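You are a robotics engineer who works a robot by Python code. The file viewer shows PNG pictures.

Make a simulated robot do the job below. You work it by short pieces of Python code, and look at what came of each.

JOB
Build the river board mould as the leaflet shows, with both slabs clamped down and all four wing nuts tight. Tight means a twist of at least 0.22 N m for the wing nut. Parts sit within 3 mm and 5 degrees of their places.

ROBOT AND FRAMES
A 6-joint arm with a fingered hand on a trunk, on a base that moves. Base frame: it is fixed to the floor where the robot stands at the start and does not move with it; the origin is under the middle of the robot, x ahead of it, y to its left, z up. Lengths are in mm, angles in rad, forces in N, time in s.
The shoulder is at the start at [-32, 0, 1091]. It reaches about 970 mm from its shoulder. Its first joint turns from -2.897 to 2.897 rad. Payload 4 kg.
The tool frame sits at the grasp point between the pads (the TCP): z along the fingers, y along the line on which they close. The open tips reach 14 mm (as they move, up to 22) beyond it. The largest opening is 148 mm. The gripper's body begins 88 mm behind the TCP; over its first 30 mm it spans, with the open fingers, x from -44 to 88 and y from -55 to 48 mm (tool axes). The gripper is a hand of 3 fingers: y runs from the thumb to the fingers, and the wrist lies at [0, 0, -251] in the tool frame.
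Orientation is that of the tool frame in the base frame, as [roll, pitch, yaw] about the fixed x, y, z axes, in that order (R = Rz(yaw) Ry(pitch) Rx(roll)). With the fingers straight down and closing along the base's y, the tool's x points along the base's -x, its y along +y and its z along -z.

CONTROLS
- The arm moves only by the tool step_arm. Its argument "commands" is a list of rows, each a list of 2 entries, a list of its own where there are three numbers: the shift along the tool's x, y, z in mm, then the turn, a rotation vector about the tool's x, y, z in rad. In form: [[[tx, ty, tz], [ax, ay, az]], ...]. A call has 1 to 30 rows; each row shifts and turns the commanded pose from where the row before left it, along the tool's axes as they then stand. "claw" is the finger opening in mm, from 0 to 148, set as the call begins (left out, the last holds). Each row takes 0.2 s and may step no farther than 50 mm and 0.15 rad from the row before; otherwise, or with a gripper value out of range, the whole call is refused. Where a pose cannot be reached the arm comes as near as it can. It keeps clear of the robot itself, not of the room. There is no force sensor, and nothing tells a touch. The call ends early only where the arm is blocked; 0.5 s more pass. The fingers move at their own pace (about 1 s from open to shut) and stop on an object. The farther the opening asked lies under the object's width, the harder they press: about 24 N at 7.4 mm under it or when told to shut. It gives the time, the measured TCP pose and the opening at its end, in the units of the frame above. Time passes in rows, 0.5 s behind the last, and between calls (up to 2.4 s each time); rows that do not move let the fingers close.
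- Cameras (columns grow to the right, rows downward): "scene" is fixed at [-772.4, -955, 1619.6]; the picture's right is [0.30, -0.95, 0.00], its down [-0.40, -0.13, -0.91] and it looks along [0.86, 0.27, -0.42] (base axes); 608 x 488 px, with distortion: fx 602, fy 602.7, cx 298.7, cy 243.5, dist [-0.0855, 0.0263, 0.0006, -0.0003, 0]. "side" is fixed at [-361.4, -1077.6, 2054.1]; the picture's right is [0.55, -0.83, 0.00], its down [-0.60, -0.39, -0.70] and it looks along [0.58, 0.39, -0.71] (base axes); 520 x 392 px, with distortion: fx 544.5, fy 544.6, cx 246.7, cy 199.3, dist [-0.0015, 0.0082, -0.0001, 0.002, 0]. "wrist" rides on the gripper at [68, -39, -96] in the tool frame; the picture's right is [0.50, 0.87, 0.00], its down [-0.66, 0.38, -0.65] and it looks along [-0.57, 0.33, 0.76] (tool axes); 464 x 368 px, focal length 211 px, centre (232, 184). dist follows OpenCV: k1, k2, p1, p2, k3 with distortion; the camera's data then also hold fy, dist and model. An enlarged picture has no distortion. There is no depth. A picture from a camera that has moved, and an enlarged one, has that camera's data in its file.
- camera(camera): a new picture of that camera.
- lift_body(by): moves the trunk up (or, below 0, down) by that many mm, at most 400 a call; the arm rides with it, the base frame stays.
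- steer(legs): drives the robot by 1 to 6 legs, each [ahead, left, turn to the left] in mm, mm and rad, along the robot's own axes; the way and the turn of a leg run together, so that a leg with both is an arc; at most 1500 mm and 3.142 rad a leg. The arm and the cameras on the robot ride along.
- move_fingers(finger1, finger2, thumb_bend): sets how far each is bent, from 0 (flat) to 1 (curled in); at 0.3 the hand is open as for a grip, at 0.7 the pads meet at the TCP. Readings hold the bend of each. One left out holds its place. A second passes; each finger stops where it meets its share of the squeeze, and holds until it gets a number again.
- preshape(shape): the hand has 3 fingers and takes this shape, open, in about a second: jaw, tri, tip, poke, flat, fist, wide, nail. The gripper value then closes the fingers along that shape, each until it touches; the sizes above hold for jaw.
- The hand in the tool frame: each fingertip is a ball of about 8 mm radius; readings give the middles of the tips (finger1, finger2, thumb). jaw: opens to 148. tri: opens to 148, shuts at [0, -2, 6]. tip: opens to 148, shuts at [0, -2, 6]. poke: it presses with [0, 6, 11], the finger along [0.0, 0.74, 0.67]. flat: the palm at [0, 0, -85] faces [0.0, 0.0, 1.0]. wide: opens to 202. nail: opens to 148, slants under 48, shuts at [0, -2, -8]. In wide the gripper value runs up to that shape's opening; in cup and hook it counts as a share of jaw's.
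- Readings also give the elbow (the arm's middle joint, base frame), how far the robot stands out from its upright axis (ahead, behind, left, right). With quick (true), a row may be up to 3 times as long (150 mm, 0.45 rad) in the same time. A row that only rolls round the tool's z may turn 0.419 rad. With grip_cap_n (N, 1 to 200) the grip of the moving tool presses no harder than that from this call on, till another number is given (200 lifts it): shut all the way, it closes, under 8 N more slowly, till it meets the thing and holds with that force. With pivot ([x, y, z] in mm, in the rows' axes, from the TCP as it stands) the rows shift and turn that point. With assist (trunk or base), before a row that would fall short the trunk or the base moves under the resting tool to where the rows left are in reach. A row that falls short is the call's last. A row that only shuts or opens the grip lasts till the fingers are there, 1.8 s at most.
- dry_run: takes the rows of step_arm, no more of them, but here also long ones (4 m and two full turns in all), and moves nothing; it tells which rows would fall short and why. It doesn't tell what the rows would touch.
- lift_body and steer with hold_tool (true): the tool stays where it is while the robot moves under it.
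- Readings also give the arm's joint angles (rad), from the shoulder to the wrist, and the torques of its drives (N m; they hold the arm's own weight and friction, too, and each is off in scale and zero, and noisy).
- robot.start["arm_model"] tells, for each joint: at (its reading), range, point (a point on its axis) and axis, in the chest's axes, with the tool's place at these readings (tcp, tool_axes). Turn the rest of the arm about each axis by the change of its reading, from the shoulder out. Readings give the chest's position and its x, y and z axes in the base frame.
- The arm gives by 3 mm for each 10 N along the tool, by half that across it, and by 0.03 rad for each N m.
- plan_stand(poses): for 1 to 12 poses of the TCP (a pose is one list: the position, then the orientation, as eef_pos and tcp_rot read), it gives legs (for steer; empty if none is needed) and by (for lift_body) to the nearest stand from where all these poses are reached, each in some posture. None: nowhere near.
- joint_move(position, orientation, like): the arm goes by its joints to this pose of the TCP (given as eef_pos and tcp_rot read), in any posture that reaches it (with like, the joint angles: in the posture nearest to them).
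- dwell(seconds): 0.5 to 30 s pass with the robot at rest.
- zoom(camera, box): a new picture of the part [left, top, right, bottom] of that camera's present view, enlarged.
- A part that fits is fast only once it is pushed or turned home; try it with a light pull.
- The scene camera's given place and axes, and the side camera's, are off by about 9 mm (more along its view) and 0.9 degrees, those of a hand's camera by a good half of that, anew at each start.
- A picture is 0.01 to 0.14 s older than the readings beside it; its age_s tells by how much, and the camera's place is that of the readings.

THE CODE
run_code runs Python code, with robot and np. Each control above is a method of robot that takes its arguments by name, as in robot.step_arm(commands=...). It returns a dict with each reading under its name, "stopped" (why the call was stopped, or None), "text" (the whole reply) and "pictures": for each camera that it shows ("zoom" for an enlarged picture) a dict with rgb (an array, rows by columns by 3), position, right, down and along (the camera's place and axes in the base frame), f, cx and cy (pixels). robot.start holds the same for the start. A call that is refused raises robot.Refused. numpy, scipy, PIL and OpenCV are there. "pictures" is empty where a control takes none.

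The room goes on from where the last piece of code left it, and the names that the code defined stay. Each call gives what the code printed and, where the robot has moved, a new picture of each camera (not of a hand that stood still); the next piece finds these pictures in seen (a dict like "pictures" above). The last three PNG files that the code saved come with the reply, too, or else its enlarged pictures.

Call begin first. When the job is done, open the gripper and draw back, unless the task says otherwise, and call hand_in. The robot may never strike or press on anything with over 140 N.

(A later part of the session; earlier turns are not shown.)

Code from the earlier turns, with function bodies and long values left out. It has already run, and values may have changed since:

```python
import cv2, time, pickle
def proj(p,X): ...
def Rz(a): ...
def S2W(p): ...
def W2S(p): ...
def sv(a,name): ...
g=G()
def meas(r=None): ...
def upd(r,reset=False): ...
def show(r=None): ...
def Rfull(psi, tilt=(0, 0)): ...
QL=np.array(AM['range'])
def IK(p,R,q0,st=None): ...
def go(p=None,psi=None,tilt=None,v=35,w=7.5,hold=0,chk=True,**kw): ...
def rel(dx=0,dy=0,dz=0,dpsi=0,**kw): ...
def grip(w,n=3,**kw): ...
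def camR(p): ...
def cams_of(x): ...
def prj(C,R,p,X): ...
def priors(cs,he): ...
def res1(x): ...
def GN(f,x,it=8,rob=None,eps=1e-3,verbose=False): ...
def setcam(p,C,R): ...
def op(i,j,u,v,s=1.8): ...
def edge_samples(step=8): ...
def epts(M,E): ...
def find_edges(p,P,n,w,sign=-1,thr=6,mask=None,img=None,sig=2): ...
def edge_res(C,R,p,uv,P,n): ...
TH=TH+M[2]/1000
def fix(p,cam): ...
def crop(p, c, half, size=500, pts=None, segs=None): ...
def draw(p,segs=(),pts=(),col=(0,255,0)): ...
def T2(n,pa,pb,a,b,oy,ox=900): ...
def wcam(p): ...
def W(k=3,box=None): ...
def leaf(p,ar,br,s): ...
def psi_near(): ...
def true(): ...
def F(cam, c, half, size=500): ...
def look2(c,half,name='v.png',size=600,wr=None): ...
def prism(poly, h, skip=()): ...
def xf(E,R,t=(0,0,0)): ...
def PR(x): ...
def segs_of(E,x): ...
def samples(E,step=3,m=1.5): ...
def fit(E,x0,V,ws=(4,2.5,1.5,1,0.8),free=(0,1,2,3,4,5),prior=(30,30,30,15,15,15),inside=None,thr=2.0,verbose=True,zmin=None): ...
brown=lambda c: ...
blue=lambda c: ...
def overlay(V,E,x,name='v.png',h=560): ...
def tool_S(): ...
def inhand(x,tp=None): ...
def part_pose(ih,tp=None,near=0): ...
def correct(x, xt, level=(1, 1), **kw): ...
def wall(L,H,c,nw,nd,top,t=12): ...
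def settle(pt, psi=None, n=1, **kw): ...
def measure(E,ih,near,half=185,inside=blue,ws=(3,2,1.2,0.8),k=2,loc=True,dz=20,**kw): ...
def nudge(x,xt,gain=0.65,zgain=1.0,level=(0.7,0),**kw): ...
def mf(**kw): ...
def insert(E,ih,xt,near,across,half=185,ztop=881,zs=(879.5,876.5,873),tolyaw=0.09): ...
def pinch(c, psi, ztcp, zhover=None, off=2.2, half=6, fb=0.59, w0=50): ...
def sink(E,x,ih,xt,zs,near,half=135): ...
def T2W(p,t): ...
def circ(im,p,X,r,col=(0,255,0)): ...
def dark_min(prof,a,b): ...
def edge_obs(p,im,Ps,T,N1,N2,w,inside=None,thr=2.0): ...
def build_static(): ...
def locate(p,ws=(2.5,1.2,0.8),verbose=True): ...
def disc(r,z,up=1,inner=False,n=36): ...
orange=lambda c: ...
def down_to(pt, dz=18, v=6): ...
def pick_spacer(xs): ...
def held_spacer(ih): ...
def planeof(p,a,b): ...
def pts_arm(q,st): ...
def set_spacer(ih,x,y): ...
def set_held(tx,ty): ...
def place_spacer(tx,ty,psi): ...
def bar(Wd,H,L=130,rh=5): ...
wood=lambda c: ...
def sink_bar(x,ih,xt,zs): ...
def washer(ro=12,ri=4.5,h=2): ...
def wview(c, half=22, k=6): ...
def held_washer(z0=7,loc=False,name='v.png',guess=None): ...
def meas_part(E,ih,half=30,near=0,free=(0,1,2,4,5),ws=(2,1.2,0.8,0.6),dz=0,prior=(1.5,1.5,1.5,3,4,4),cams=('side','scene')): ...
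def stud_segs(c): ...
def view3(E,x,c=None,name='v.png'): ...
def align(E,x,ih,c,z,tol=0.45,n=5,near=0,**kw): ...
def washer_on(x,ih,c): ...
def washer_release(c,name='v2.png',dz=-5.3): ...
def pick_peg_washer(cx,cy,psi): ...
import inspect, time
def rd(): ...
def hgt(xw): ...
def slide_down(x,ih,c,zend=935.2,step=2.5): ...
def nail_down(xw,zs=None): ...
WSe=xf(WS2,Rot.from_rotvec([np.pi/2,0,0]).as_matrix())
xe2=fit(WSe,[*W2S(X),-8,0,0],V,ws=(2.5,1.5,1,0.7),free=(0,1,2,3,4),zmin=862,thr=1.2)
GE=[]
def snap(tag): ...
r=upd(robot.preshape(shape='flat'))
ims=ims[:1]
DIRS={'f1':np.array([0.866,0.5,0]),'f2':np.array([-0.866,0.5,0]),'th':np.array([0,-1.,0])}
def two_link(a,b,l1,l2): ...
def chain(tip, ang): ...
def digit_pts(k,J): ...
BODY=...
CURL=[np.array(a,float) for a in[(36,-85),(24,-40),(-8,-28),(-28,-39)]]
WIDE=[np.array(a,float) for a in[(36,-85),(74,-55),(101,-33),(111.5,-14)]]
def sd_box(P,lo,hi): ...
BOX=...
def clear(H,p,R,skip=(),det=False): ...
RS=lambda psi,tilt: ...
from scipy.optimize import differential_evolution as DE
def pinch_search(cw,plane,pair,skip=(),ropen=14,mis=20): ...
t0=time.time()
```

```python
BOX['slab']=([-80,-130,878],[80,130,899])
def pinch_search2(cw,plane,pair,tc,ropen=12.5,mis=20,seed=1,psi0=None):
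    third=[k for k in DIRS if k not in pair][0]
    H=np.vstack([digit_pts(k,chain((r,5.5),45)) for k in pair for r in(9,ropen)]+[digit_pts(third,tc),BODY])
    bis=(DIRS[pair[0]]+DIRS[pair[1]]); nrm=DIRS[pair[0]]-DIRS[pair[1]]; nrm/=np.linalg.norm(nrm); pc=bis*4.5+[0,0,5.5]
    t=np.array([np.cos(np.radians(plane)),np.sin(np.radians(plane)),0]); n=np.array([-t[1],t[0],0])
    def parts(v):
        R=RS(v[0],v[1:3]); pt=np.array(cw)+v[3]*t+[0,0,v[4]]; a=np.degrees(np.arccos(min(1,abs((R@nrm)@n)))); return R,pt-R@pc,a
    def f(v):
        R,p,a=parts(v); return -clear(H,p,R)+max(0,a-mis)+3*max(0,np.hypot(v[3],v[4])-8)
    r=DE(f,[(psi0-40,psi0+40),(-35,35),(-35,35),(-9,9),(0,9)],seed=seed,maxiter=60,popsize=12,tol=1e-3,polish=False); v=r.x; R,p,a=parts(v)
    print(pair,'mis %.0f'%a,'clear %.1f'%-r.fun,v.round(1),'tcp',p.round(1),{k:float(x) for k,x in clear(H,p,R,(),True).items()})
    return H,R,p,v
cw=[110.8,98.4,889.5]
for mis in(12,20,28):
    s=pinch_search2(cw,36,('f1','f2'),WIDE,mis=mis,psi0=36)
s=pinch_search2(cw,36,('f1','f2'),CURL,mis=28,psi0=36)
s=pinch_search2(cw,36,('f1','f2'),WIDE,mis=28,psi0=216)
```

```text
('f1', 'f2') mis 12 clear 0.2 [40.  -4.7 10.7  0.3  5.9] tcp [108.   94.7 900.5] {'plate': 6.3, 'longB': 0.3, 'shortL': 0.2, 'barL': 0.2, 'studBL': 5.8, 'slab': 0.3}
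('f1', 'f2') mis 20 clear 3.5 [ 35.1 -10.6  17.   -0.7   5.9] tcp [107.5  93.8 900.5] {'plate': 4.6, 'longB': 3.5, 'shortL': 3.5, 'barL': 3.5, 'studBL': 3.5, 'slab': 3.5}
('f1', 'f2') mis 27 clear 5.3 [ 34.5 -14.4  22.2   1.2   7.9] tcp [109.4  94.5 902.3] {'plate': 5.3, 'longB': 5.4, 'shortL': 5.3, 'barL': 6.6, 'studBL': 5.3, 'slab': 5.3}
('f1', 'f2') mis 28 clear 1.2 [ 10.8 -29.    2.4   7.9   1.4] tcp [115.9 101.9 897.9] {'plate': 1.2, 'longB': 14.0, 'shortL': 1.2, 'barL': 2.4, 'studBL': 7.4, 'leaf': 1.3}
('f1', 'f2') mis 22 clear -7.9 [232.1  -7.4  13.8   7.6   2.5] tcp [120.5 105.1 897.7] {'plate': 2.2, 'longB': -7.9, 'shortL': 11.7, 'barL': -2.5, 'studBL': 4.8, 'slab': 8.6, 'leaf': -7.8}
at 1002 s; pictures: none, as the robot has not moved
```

```python
H1,R1,p1,v1=pinch_search2(cw,36,('f1','f2'),WIDE,mis=23,psi0=36)
t=np.array([np.cos(np.radians(36)),np.sin(np.radians(36)),0]); n=np.array([-t[1],t[0],0]); zz=np.array([0,0,1.])
for a in(-15,0,15,30,45,60):
    row=[]
    for b in(-20,-10,0,10):
        d=np.cos(np.radians(b))*(np.cos(np.radians(a))*zz+np.sin(np.radians(a))*t)+np.sin(np.radians(b))*n
        row.append(min(clear(H1,p1+d*s,R1) for s in np.arange(2,60,3)))
    print(a,np.round(row,1))
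q,e=IK(S2W(p1),Rz(TH)@R1,np.array(g.st['joint angles'])); print(q,e); print(QL.T)
print(R1.round(2))
```

```text
('f1', 'f2') mis 23 clear 4.4 [ 34.2 -11.9  19.6   0.6   7.4] tcp [108.6  94.4 901.9] {'plate': 5.5, 'longB': 4.8, 'shortL': 4.4, 'barL': 4.5, 'studBL': 4.4, 'slab': 4.5}
-15 [-15.3 -15.2 -15.  -13.4]
0 [-13.5 -11.8 -10.4  -9.5]
15 [-8.2 -7.4 -6.5 -6.1]
30 [-2.5 -2.2 -2.6 -3.3]
45 [ 3.1  2.5  1.5 -0.5]
60 [-8.3 -4.2 -4.  -7.6]
[-0.13  0.89  0.    0.94  0.35  1.34 -0.58] 1.674904570037608e-13
[[-2.86 -1.47  0.    0.03 -2.86 -2.01 -3.  ]
 [ 2.86  2.06  0.    2.57  2.86  2.01  3.  ]]
[[-0.52  0.83 -0.2 ]
 [ 0.76  0.56  0.33]
 [ 0.39  0.02 -0.92]]
at 1002 s; pictures: none, as the robot has not moved
```

```python
Hs=H1
def legs(v):
    a=np.radians(v[0]); A=p1+13*(np.cos(a)*zz+np.sin(a)*t); B=A+v[1:4]; C=B+np.array([v[4],v[5],30]); D=C+[0,0,50]; return [p1,A,B,C,D]
def pathclear(L,H=None,R=None,step=3):
    H=Hs if H is None else H; R=R1 if R is None else R
    return [min(clear(H,a+(b-a)*s,R) for s in np.linspace(0,1,int(np.linalg.norm(b-a)/step)+2)[1:]) for a,b in zip(L[:-1],L[1:])]
def f(v):
    c_=np.array(pathclear(legs(v)[:4],step=5)); return -np.minimum(c_,7).min()-0.2*np.minimum(c_,7).sum()
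t0=time.time()
r=DE(f,[(30,75),(0,22),(-12,15),(0,20),(-10,15),(-10,10)],seed=0,maxiter=22,popsize=7,polish=False); L1=legs(r.x); print(r.x.round(1),time.time()-t0); print(np.round(L1,1),np.round(pathclear(L1,step=1.5),1))
for p_ in L1: print({k:float(x) for k,x in clear(Hs,p_,R1,(),True).items()})
```

```text
[49.4 13.4 -5.4  0.8 13.3  9.9] 25.38221287727356
[[108.6  94.4 901.9]
 [116.6 100.2 910.3]
 [130.   94.8 911.1]
 [143.3 104.6 941.1]
 [143.3 104.6 991.1]] [ 2.8  3.4  7.5 12. ]
{'plate': 5.5, 'longB': 4.8, 'shortL': 4.4, 'barL': 4.5, 'studBL': 4.4, 'slab': 4.5}
{'plate': 13.9, 'longB': 12.8, 'shortL': 2.9, 'barL': 2.9, 'studBL': 14.2, 'slab': 12.9}
{'shortL': 12.0, 'barL': 9.6, 'slab': 13.7, 'leaf': 7.9}
{'leaf': 11.3}
{}
at 1002 s; pictures: none, as the robot has not moved
```

```python
mf(finger1=0.45,finger2=0.45); upd(robot.dwell(seconds=1))
upd(robot.preshape(shape='jaw')); upd(robot.dwell(seconds=1.5)); show()
mf(thumb_bend=0.0); upd(robot.dwell(seconds=1))
mf(finger1=0.67,finger2=0.67); upd(robot.dwell(seconds=3)); print(g.st['bend'],g.st['fingertips'])
go([-110,-297,960],-12,(5.8,22.2),v=20,hold=2,grip_cap_n=5); show(); print(g.st['bend'])
for i,(px,py) in enumerate([(a,b) for a in(-101,-41) for b in(-249,-309,-369)]): BOX['peg%d'%i]=([px-6,py-6,860],[px+6,py+6,879])
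look2([-120,-295,950],100,'a.png'); sv(W(2)['rgb'],'b.png')
```

```text
bend [0.6, 0.6, 1.0] [[22.6, 13.6, 6.9], [-23.0, 13.1, 7.2], [-0.2, 26.4, -43.3]] None
t 1006.3 S [-101.39 -300.09  999.7 ] psi 33.2 tilt [ 0.15 -0.17] dcmd [-1.39 -0.09 -0.3 ] w 147.8 stop None
   q [0.541, 0.216, 0.0, 1.848, 0.101, 0.937, -1.171] tau [1.03, -15.94, -0.41, -5.44, -0.02, -0.29, -0.13] tips [[70.5, 40.3, 5.4], [-71.4, 41.4, 6.0], [0.3, -82.1, 5.6]]
bend [0.3, 0.3, 0.02] [[70.5, 40.3, 5.4], [-71.4, 41.4, 6.0], [0.3, -110.9, -14.2]] None
bend [0.43, 0.42, 0.0] [[49.0, 27.8, 11.9], [-49.6, 28.9, 11.5], [0.3, -110.9, -14.2]] None
[0.67, 0.67, 0.0] [[12.5, 7.0, 5.2], [-12.0, 6.8, 5.8], [0.3, -110.9, -14.2]]
t 1014.7 S [-110.32 -296.16  957.8 ] psi -12.1 tilt [ 5.81 21.58] dcmd [-0.32  0.84 -2.2 ] w 106.0 stop None
   q [0.737, 0.38, 0.0, 1.817, 0.529, 1.086, -0.843] tau [1.31, -18.11, -0.37, -4.63, 0.2, -0.07, -0.14] tips [[12.5, 7.0, 5.2], [-12.0, 6.8, 5.8], [0.3, -110.9, -14.2]]
[0.67, 0.67, 0.0]
at 1015 s; pictures: scene, wrist, side, a.png, b.png
```

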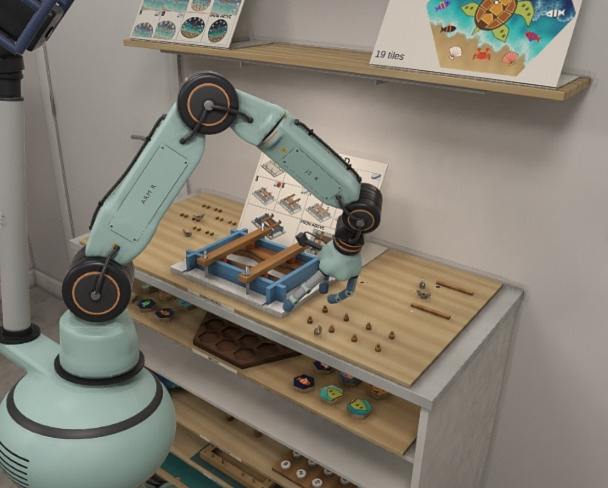

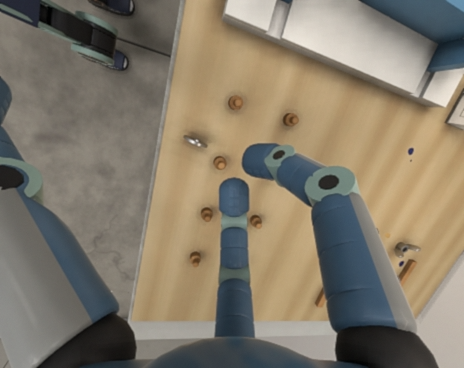

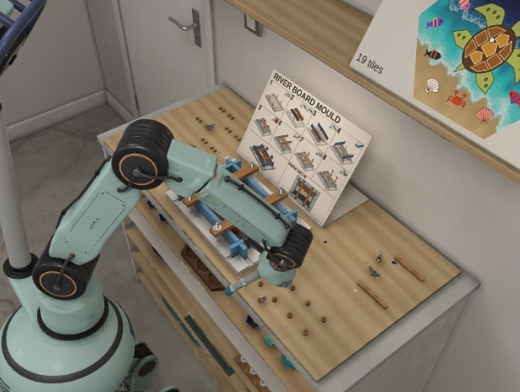

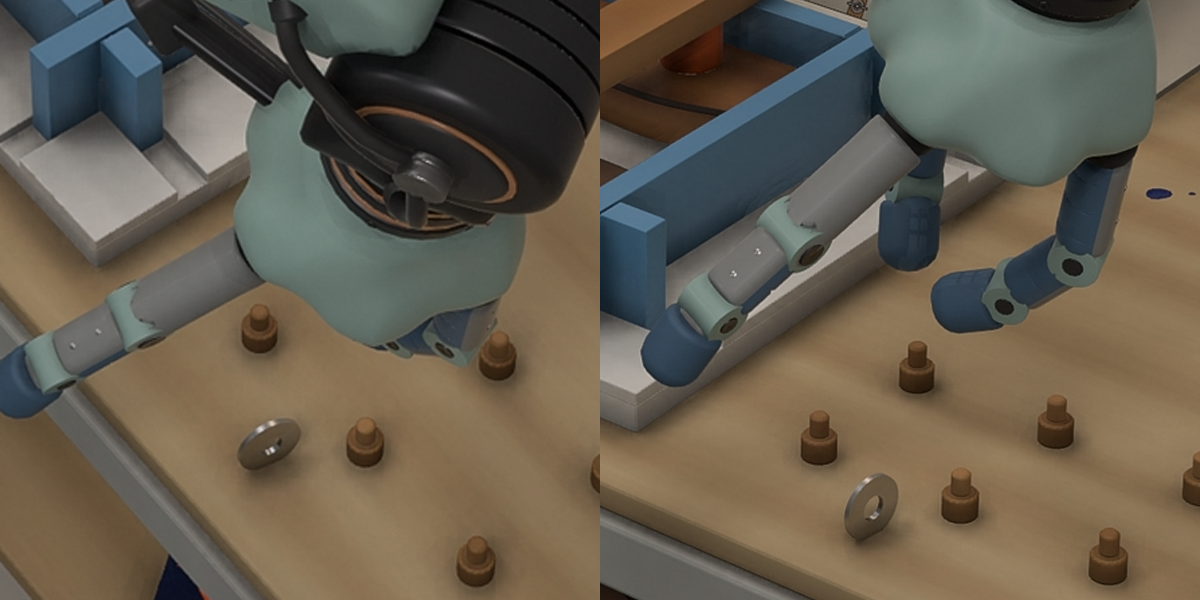

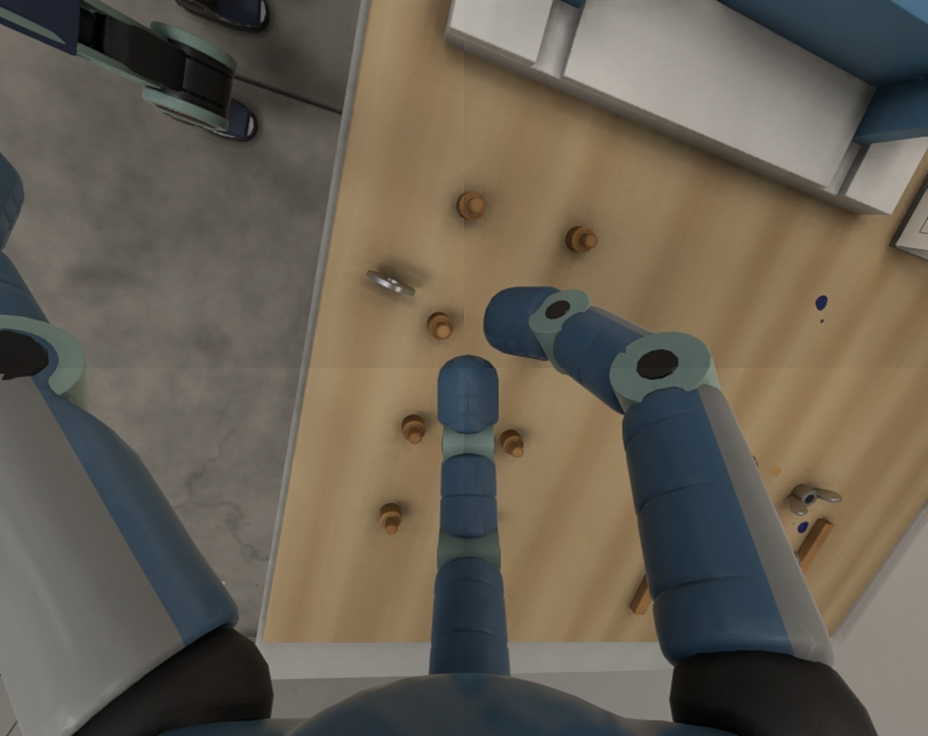

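```python
def hand_overlay(p,H,tp=None):
    pS,R=tp or tool_S(); P=S2W(H[:,:3]@R.T+pS); uv=proj(p,P); d=(P-p['position'])@p['along']; m=np.zeros(p['rgb'].shape[:2],np.uint8)
    for u,r,dd in zip(uv,H[:,3],d):
        if dd>25 and abs(u).max()<5000: cv2.circle(m,(int(u[0]*4),int(u[1]*4)),int(4*r*p['f']/dd),255,-1,8,2)
    im=p['rgb'].copy(); im[cv2.morphologyEx(m,cv2.MORPH_GRADIENT,np.ones((2,2)))>0]=(0,255,0); return im
Hn=np.vstack([digit_pts(k,chain((14,5.5),45)) for k in('f1','f2')]+[digit_pts('th',WIDE)])
sv(np.hstack([hand_overlay(F(k,[-130,-295,975],100,700),Hn) for k in('side','scene')]),'a.png')
PC=np.array([0,4.5,5.5])
t2=np.array([np.cos(np.radians(-10.3)),np.sin(np.radians(-10.3)),0]); R2=RS(-12,(5.8,22.2))
pt2=xe2[:3]+0.6*t2+[0,0,7.2]; p2=pt2-R2@PC; d2=np.cos(np.radians(40))*zz+np.sin(np.radians(40))*t2
print(p2,[round(clear(Hs,p2+d2*s,R2),1) for s in(0,5,10,15,20,30)],clear(Hs,p2,R2,(),True))
go(p2+d2*22+[0,0,20],v=15,hold=1); go(p2+d2*22,v=5,hold=2)
w=wview(xe2[:3],25); x=fit(WSe,xe2,[w],ws=(2,1.2,0.8),free=(0,1,2),zmin=862,thr=1.2); 
pS,R=W2S(w['tp']),Rz(TH).T@w['tR']; o=x[:3]-(pS+R@PC); print('washer from pinch: t %.1f n %.1f z %.1f'%(o@t2,o@np.cross(zz,t2),o[2]))
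sv(np.hstack([draw(crop(w,xe2[:3],25,500),segs_of(WSe,x)),F('scene',xe2[:3]+[0,0,10],35)['rgb']]),'b.png')
```

```text
[-134.7  -294.15  884.95] [np.float64(5.6), np.float64(7.8), np.float64(7.3), np.float64(6.3), np.float64(6.9), np.float64(12.0)] {'board': np.float64(5.6), 'peg1': np.float64(9.0)}
fit [-129.79 -293.53  872.62  -10.26    0.4     0.  ] n [94] med 0.26 inl 0.80
washer from pinch: t -14.0 n -0.5 z -24.7
at 1017 s; pictures: scene, wrist, side, a.png, b.png
```

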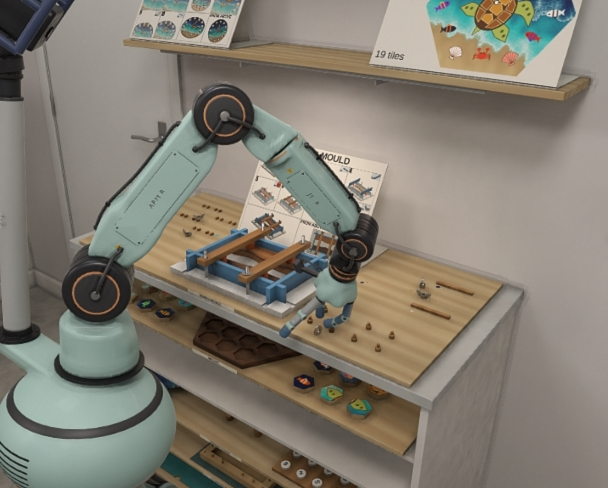

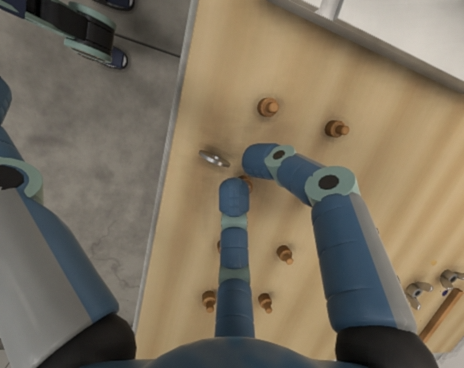

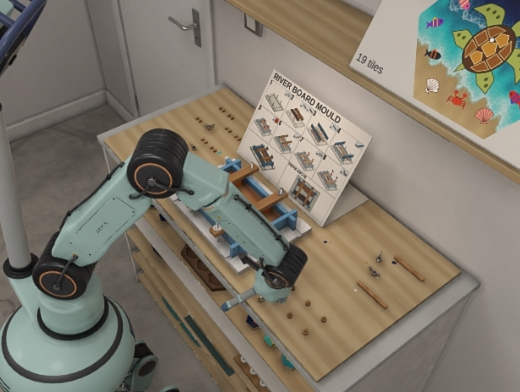

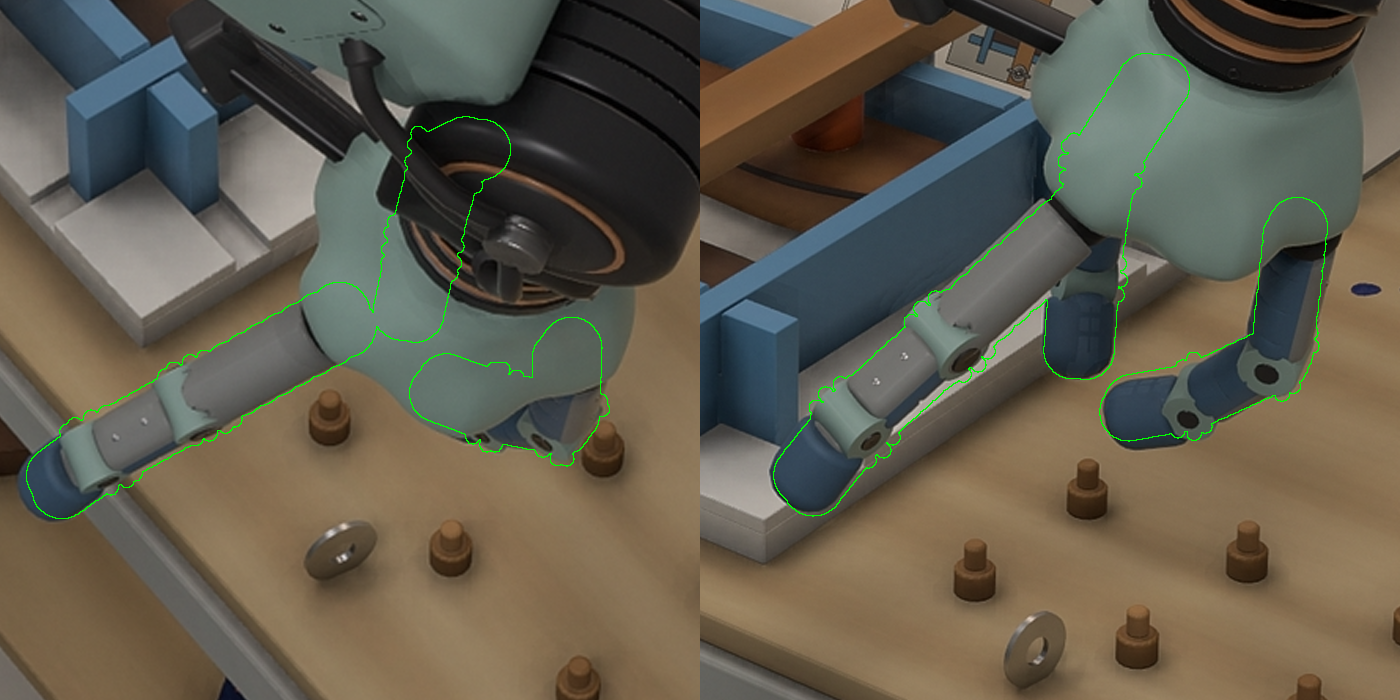

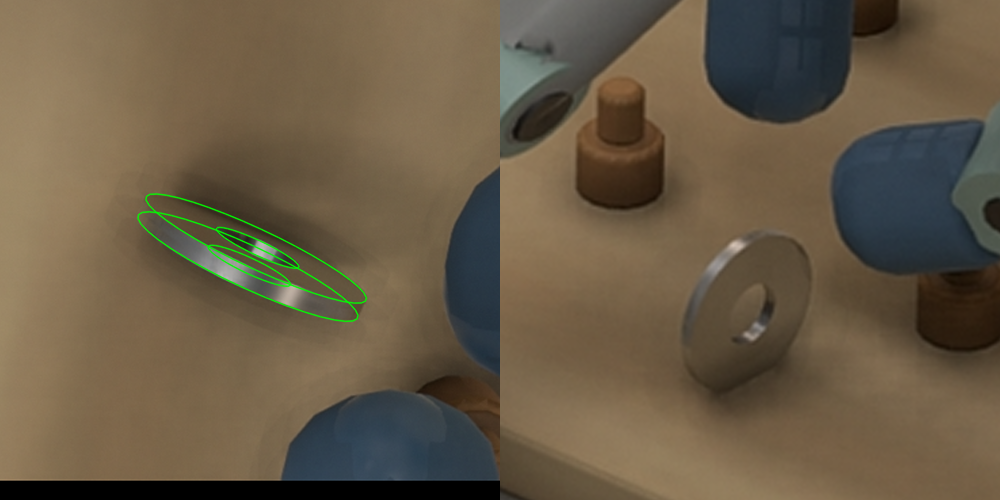

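```python
def woff(xe,t_,zmin,name='b.png',fixed='scene'):
    w=wview(xe[:3],25); x=fit(WSe,xe,[w],ws=(2,1.2,0.8),free=(0,1,2),zmin=zmin,thr=1.2,prior=(2,2,0.7,15,15,15))
    pS,R=W2S(w['tp']),Rz(TH).T@w['tR']; o=x[:3]-(pS+R@PC); o=np.array([o@t_,o@np.cross(zz,t_),o[2]]); print('washer from pinch (t,n,z)',o)
    ims=[draw(crop(w,xe[:3],25,500),segs_of(WSe,x))]+([F(fixed,xe[:3]+[0,0,10],35)['rgb']] if fixed else [])
    sv(np.hstack(ims),name); return o
n2=np.cross(zz,t2)
o=np.array([-14,-0.5,-24.7]); d=(o[0]+7)*t2+0.7*o[1]*n2+(o[2]+13)*zz; rel(*d,v=4,hold=2)
o=woff(xe2,t2,862)
d=(o[0]+0.5)*t2+0.7*o[1]*n2+(o[2]+4.8)*zz; rel(*d,v=2.5,hold=2)
o=woff(xe2,t2,862,'c.png'); print(clear(Hs,*tool_S(),(),True))
```

```text
fit [-129.7  -293.26  872.74  -10.26    0.4     0.  ] n [95] med 0.24 inl 0.79
washer from pinch (t,n,z) [ -5.98  -0.59 -12.06]
fit [-129.54 -292.86  872.69  -10.26    0.4     0.  ] n [95] med 0.19 inl 0.80
washer from pinch (t,n,z) [-1.14  0.32 -4.28]
{'board': np.float64(2.6), 'peg1': np.float64(7.6)}
at 1020 s; pictures: scene, wrist, side, b.png, c.png
```

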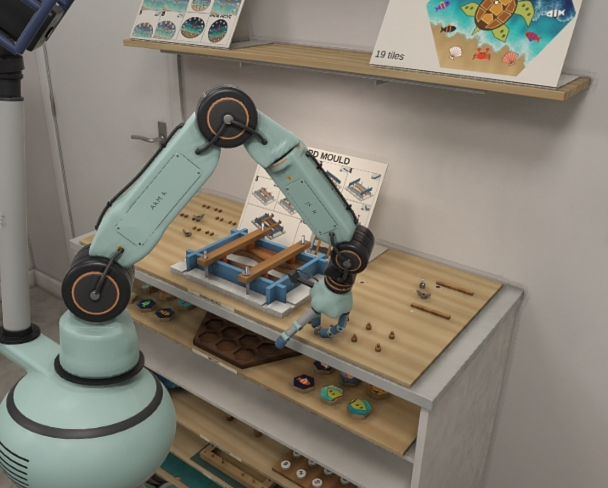

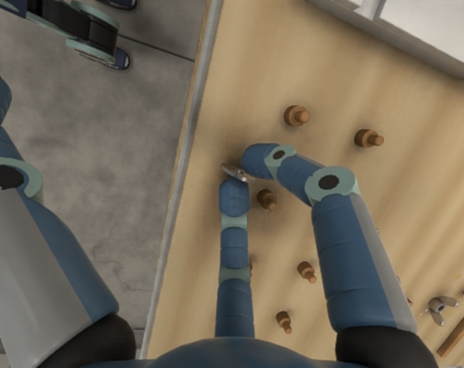

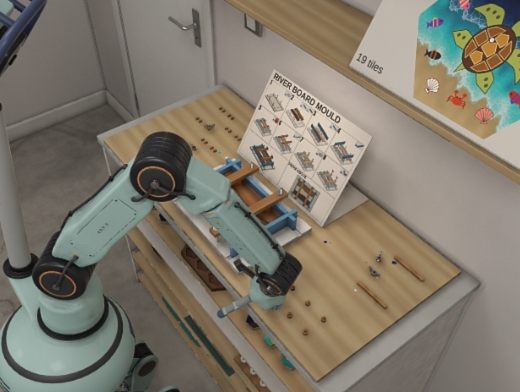

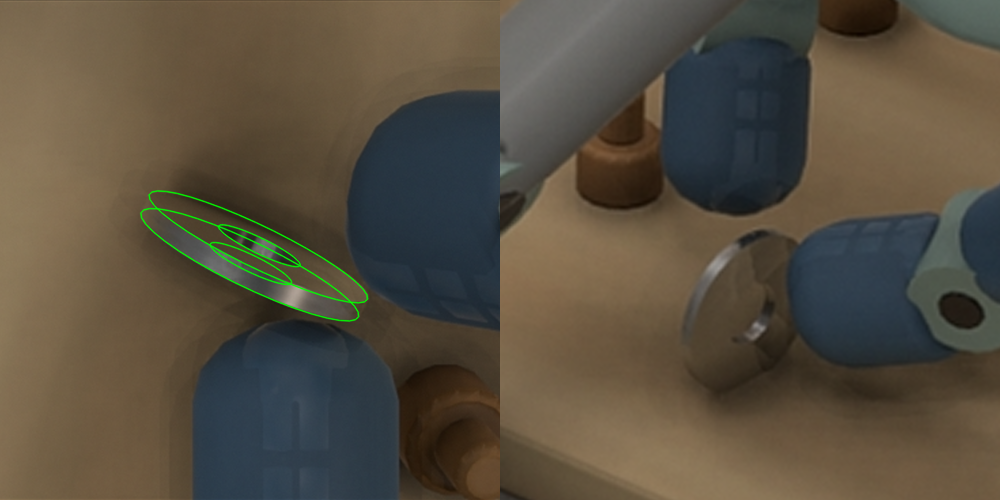

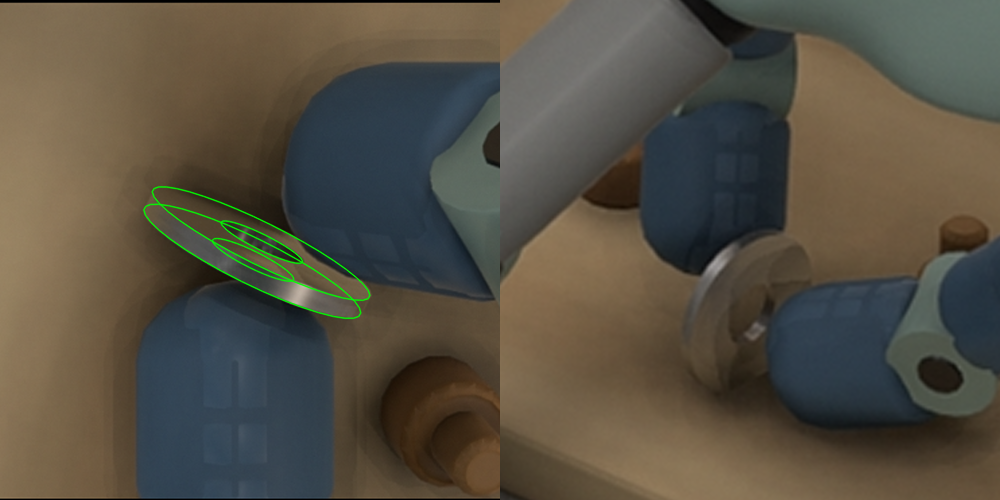

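```python
mf(finger1=0.74,finger2=0.74); upd(robot.dwell(seconds=1)); print(g.st['bend'],g.st['fingertips'])
look2(xe2[:3]+[0,0,6],30,'a.png',size=500,wr=[195,140,275,215])
```

```text
bend [0.71, 0.71, 0.0] [[6.6, 3.3, 3.7], [-6.9, 3.6, 3.5], [0.3, -110.9, -14.2]] None
[0.71, 0.71, 0.0] [[7.0, 3.9, 3.5], [-8.1, 2.9, 4.3], [0.3, -110.9, -14.2]]
at 1022 s; pictures: scene, wrist, side, a.png
```

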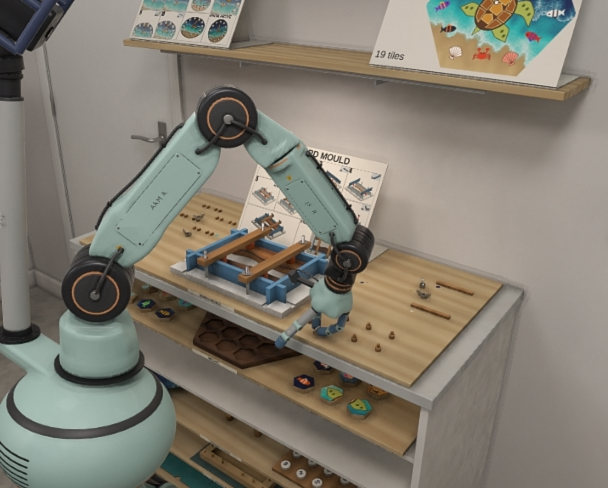

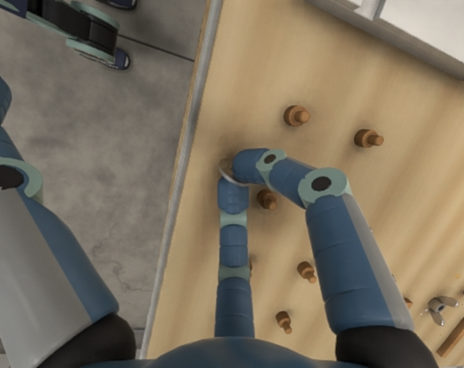

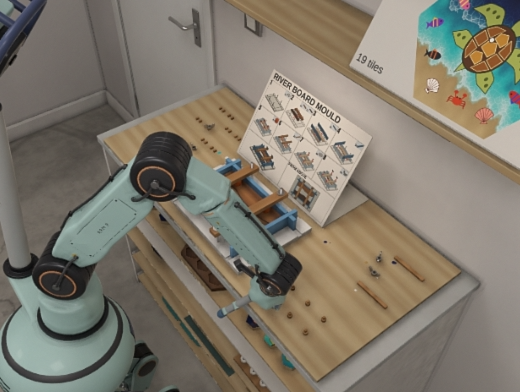

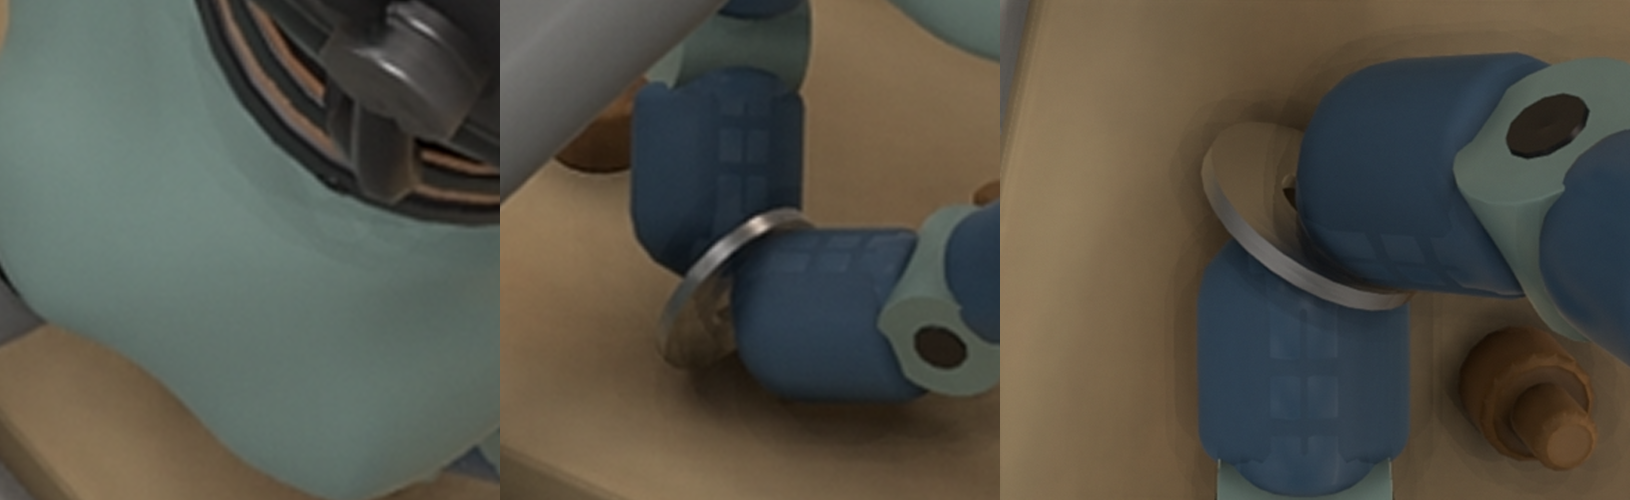

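```python
rel(*(d2*10),v=2.5); rel(dz=20,v=5,hold=2); print(g.st['bend'],g.st['fingertips'])
pS,R=tool_S(); look2(pS+R@PC,30,'a.png',size=500,wr=[195,140,275,215])
```

```text
[0.71, 0.71, 0.0] [[7.0, 3.9, 3.5], [-8.1, 2.9, 4.3], [0.3, -110.9, -14.2]]
at 1024 s; pictures: scene, wrist, side, a.png
```

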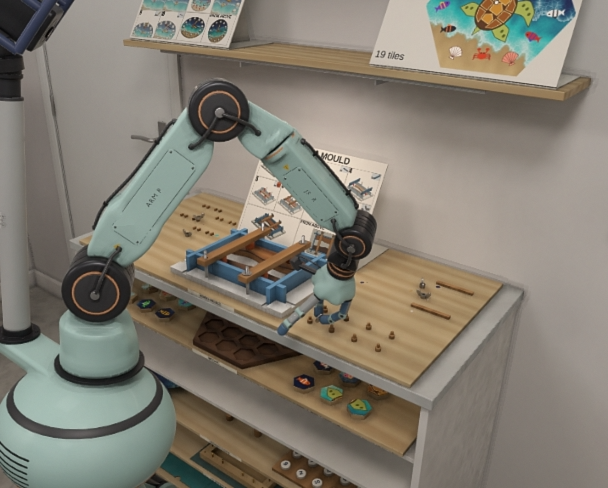

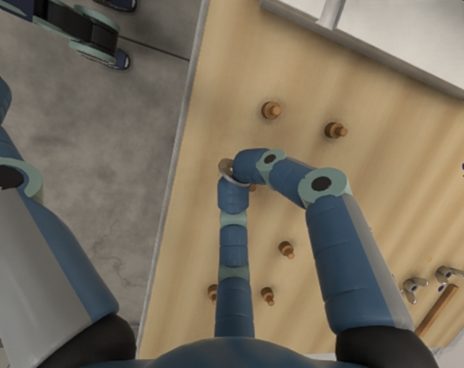

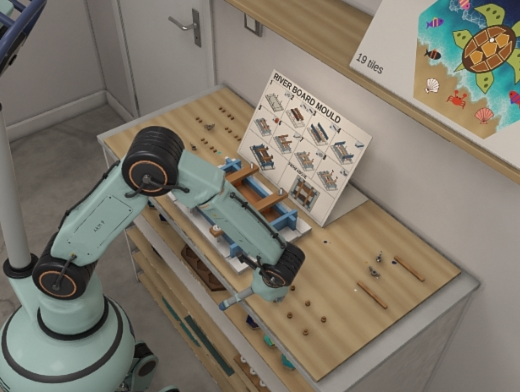

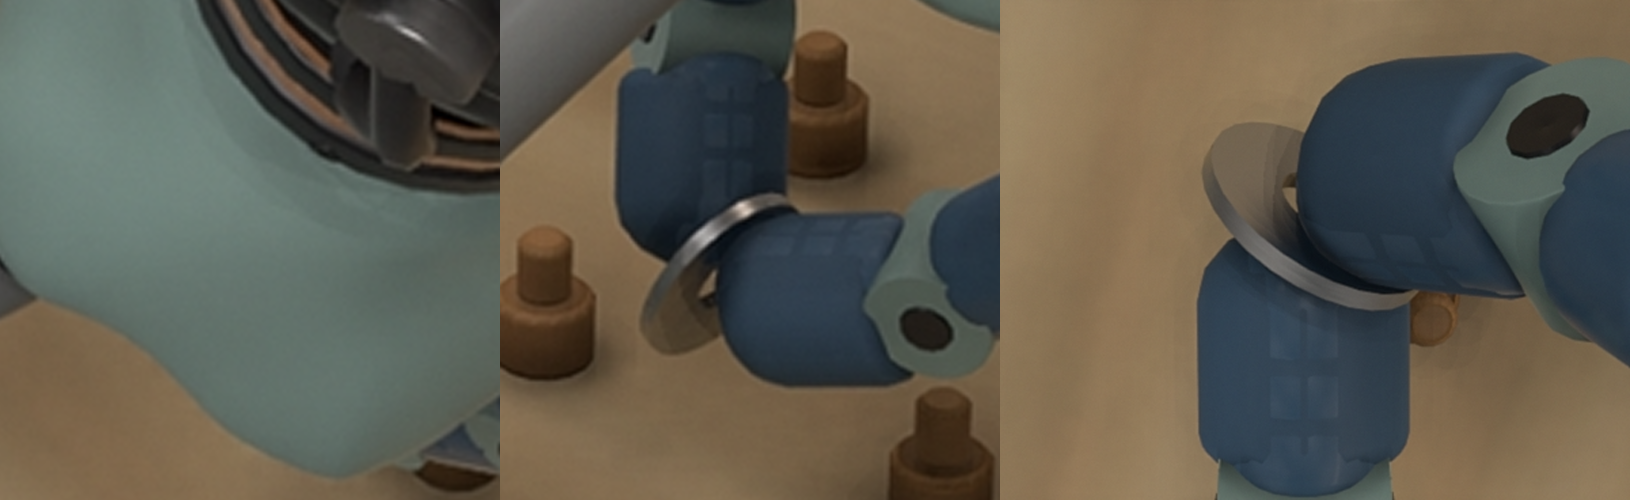

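```python
def held_edge(psi,name='a.png'):
    pS,R=tool_S(); c_=pS+R@np.array([0,2,7.5]); w=wview(c_,25); V=[w,F('scene',c_,30)]
    x=fit(WSe,[*c_,psi,22,0],V,ws=(3,2,1.2,0.8),free=(0,1,2,3,4),thr=1.5,prior=(3,3,3,8,8,8))
    sv(np.hstack([draw(p,segs_of(WSe,x)) for p in (crop(w,c_,25,500),V[1])]),name); print('in hand',inhand(x)[0]); return x
rel(dz=25,v=10); go([90,-300,None],v=20); go([None,None,900],v=10,hold=2)
xh=held_edge(-12); print(clear(Hs,*tool_S(),(),True),tool_S()[0])
```

```text
fit [  90.71 -297.46  891.55   -9.59   19.88    0.  ] n [70, 97] med 0.31 inl 0.86
in hand [-0.74  1.63  8.29]
{} [  88.43 -299.58  899.44]
at 1029 s; pictures: scene, wrist, side, a.png
```

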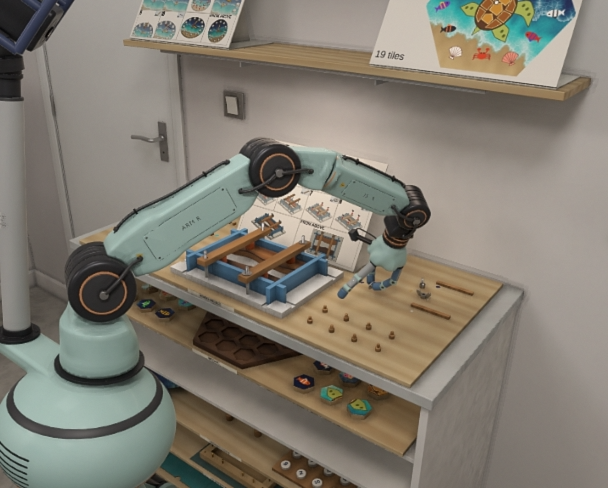

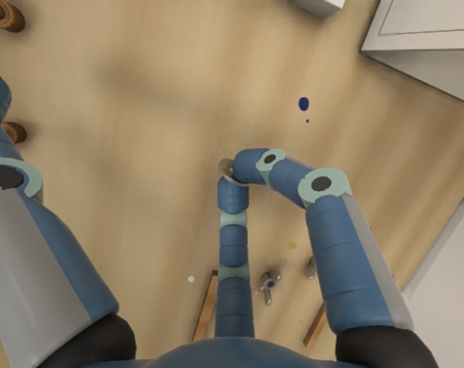

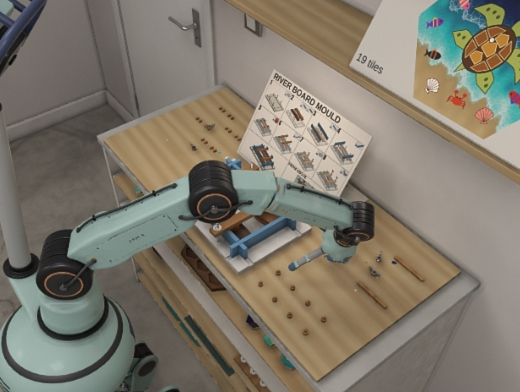

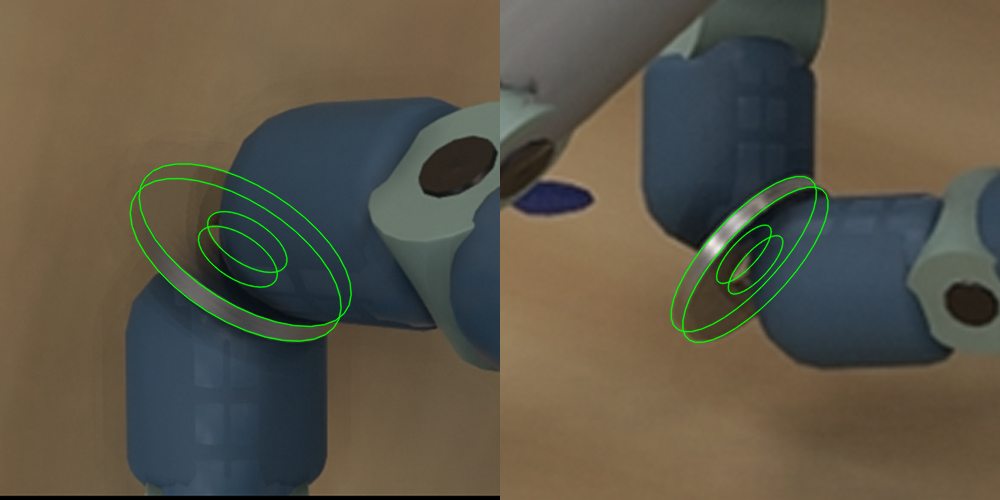

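```python
rel(dz=-14,v=4,hold=1); xh=held_edge(-12); rel(dz=873.9-xh[2],v=2,hold=2); print(clear(Hs,*tool_S(),(),True))
mf(finger1=0.69,finger2=0.6); upd(robot.dwell(seconds=2)); print(g.st['bend'],g.st['fingertips'])
look2([91,-302,870],35,'b.png',size=500,wr=[180,130,290,230])
```

```text
fit [  90.85 -297.42  877.73  -10.28   20.7     0.  ] n [65, 94] med 0.41 inl 0.77
in hand [-0.38  1.38  7.97]
{'board': np.float64(3.1)}
bend [0.7, 0.68, 0.0] [[7.6, 4.9, 4.6], [-12.8, 6.7, 3.1], [0.3, -110.9, -14.2]] None
[0.7, 0.63, 0.0] [[8.5, 5.4, 4.8], [-19.1, 11.2, 4.3], [0.3, -110.9, -14.2]]
at 1035 s; pictures: scene, wrist, side, a.png, b.png
```

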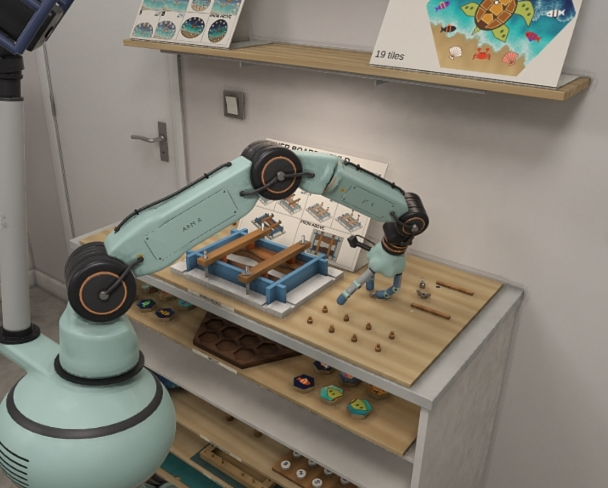

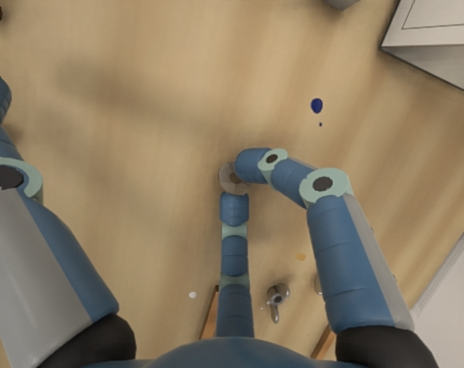

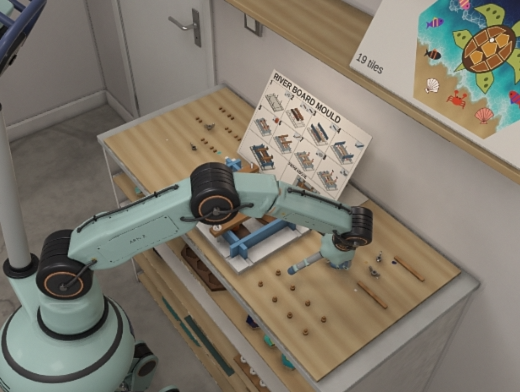

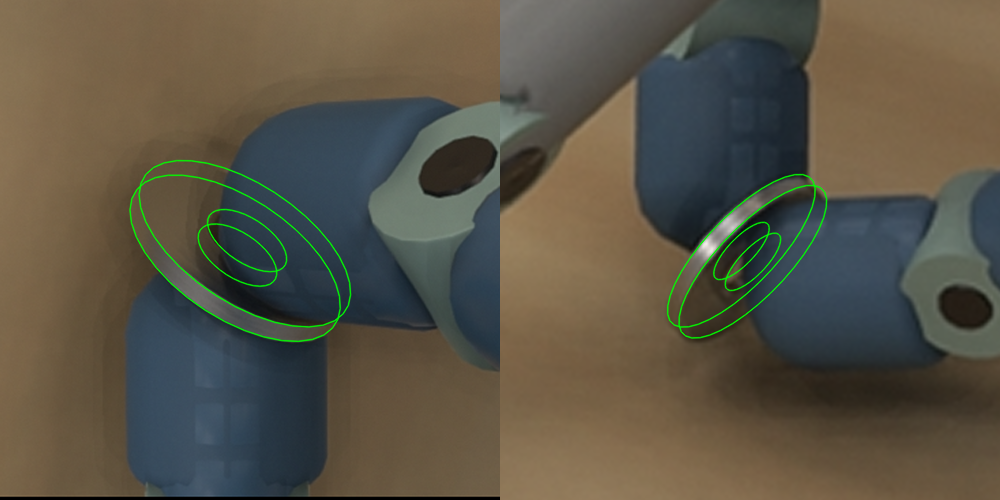

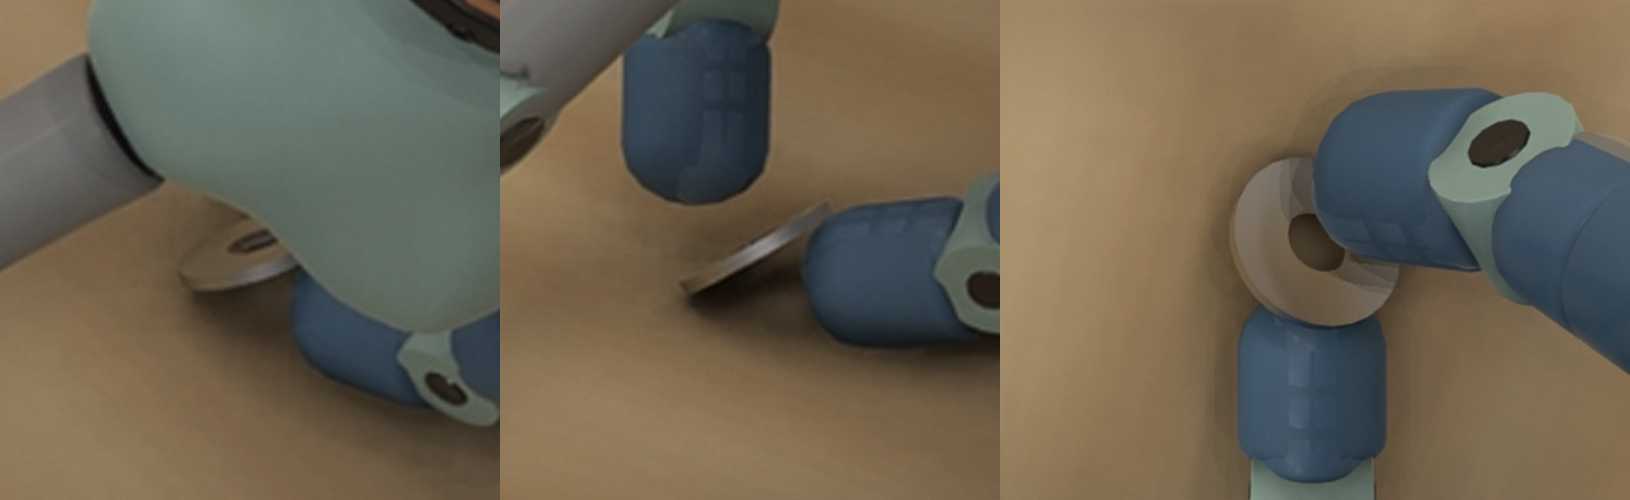

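```python
upd(robot.dwell(seconds=1)); rel(*(-n2*11+t2*2),v=2,hold=2)
look2([91,-302,866],35,'b.png',size=500,wr=[180,130,290,230])
```

```text
at 1037 s; pictures: scene, wrist, side, b.png
```

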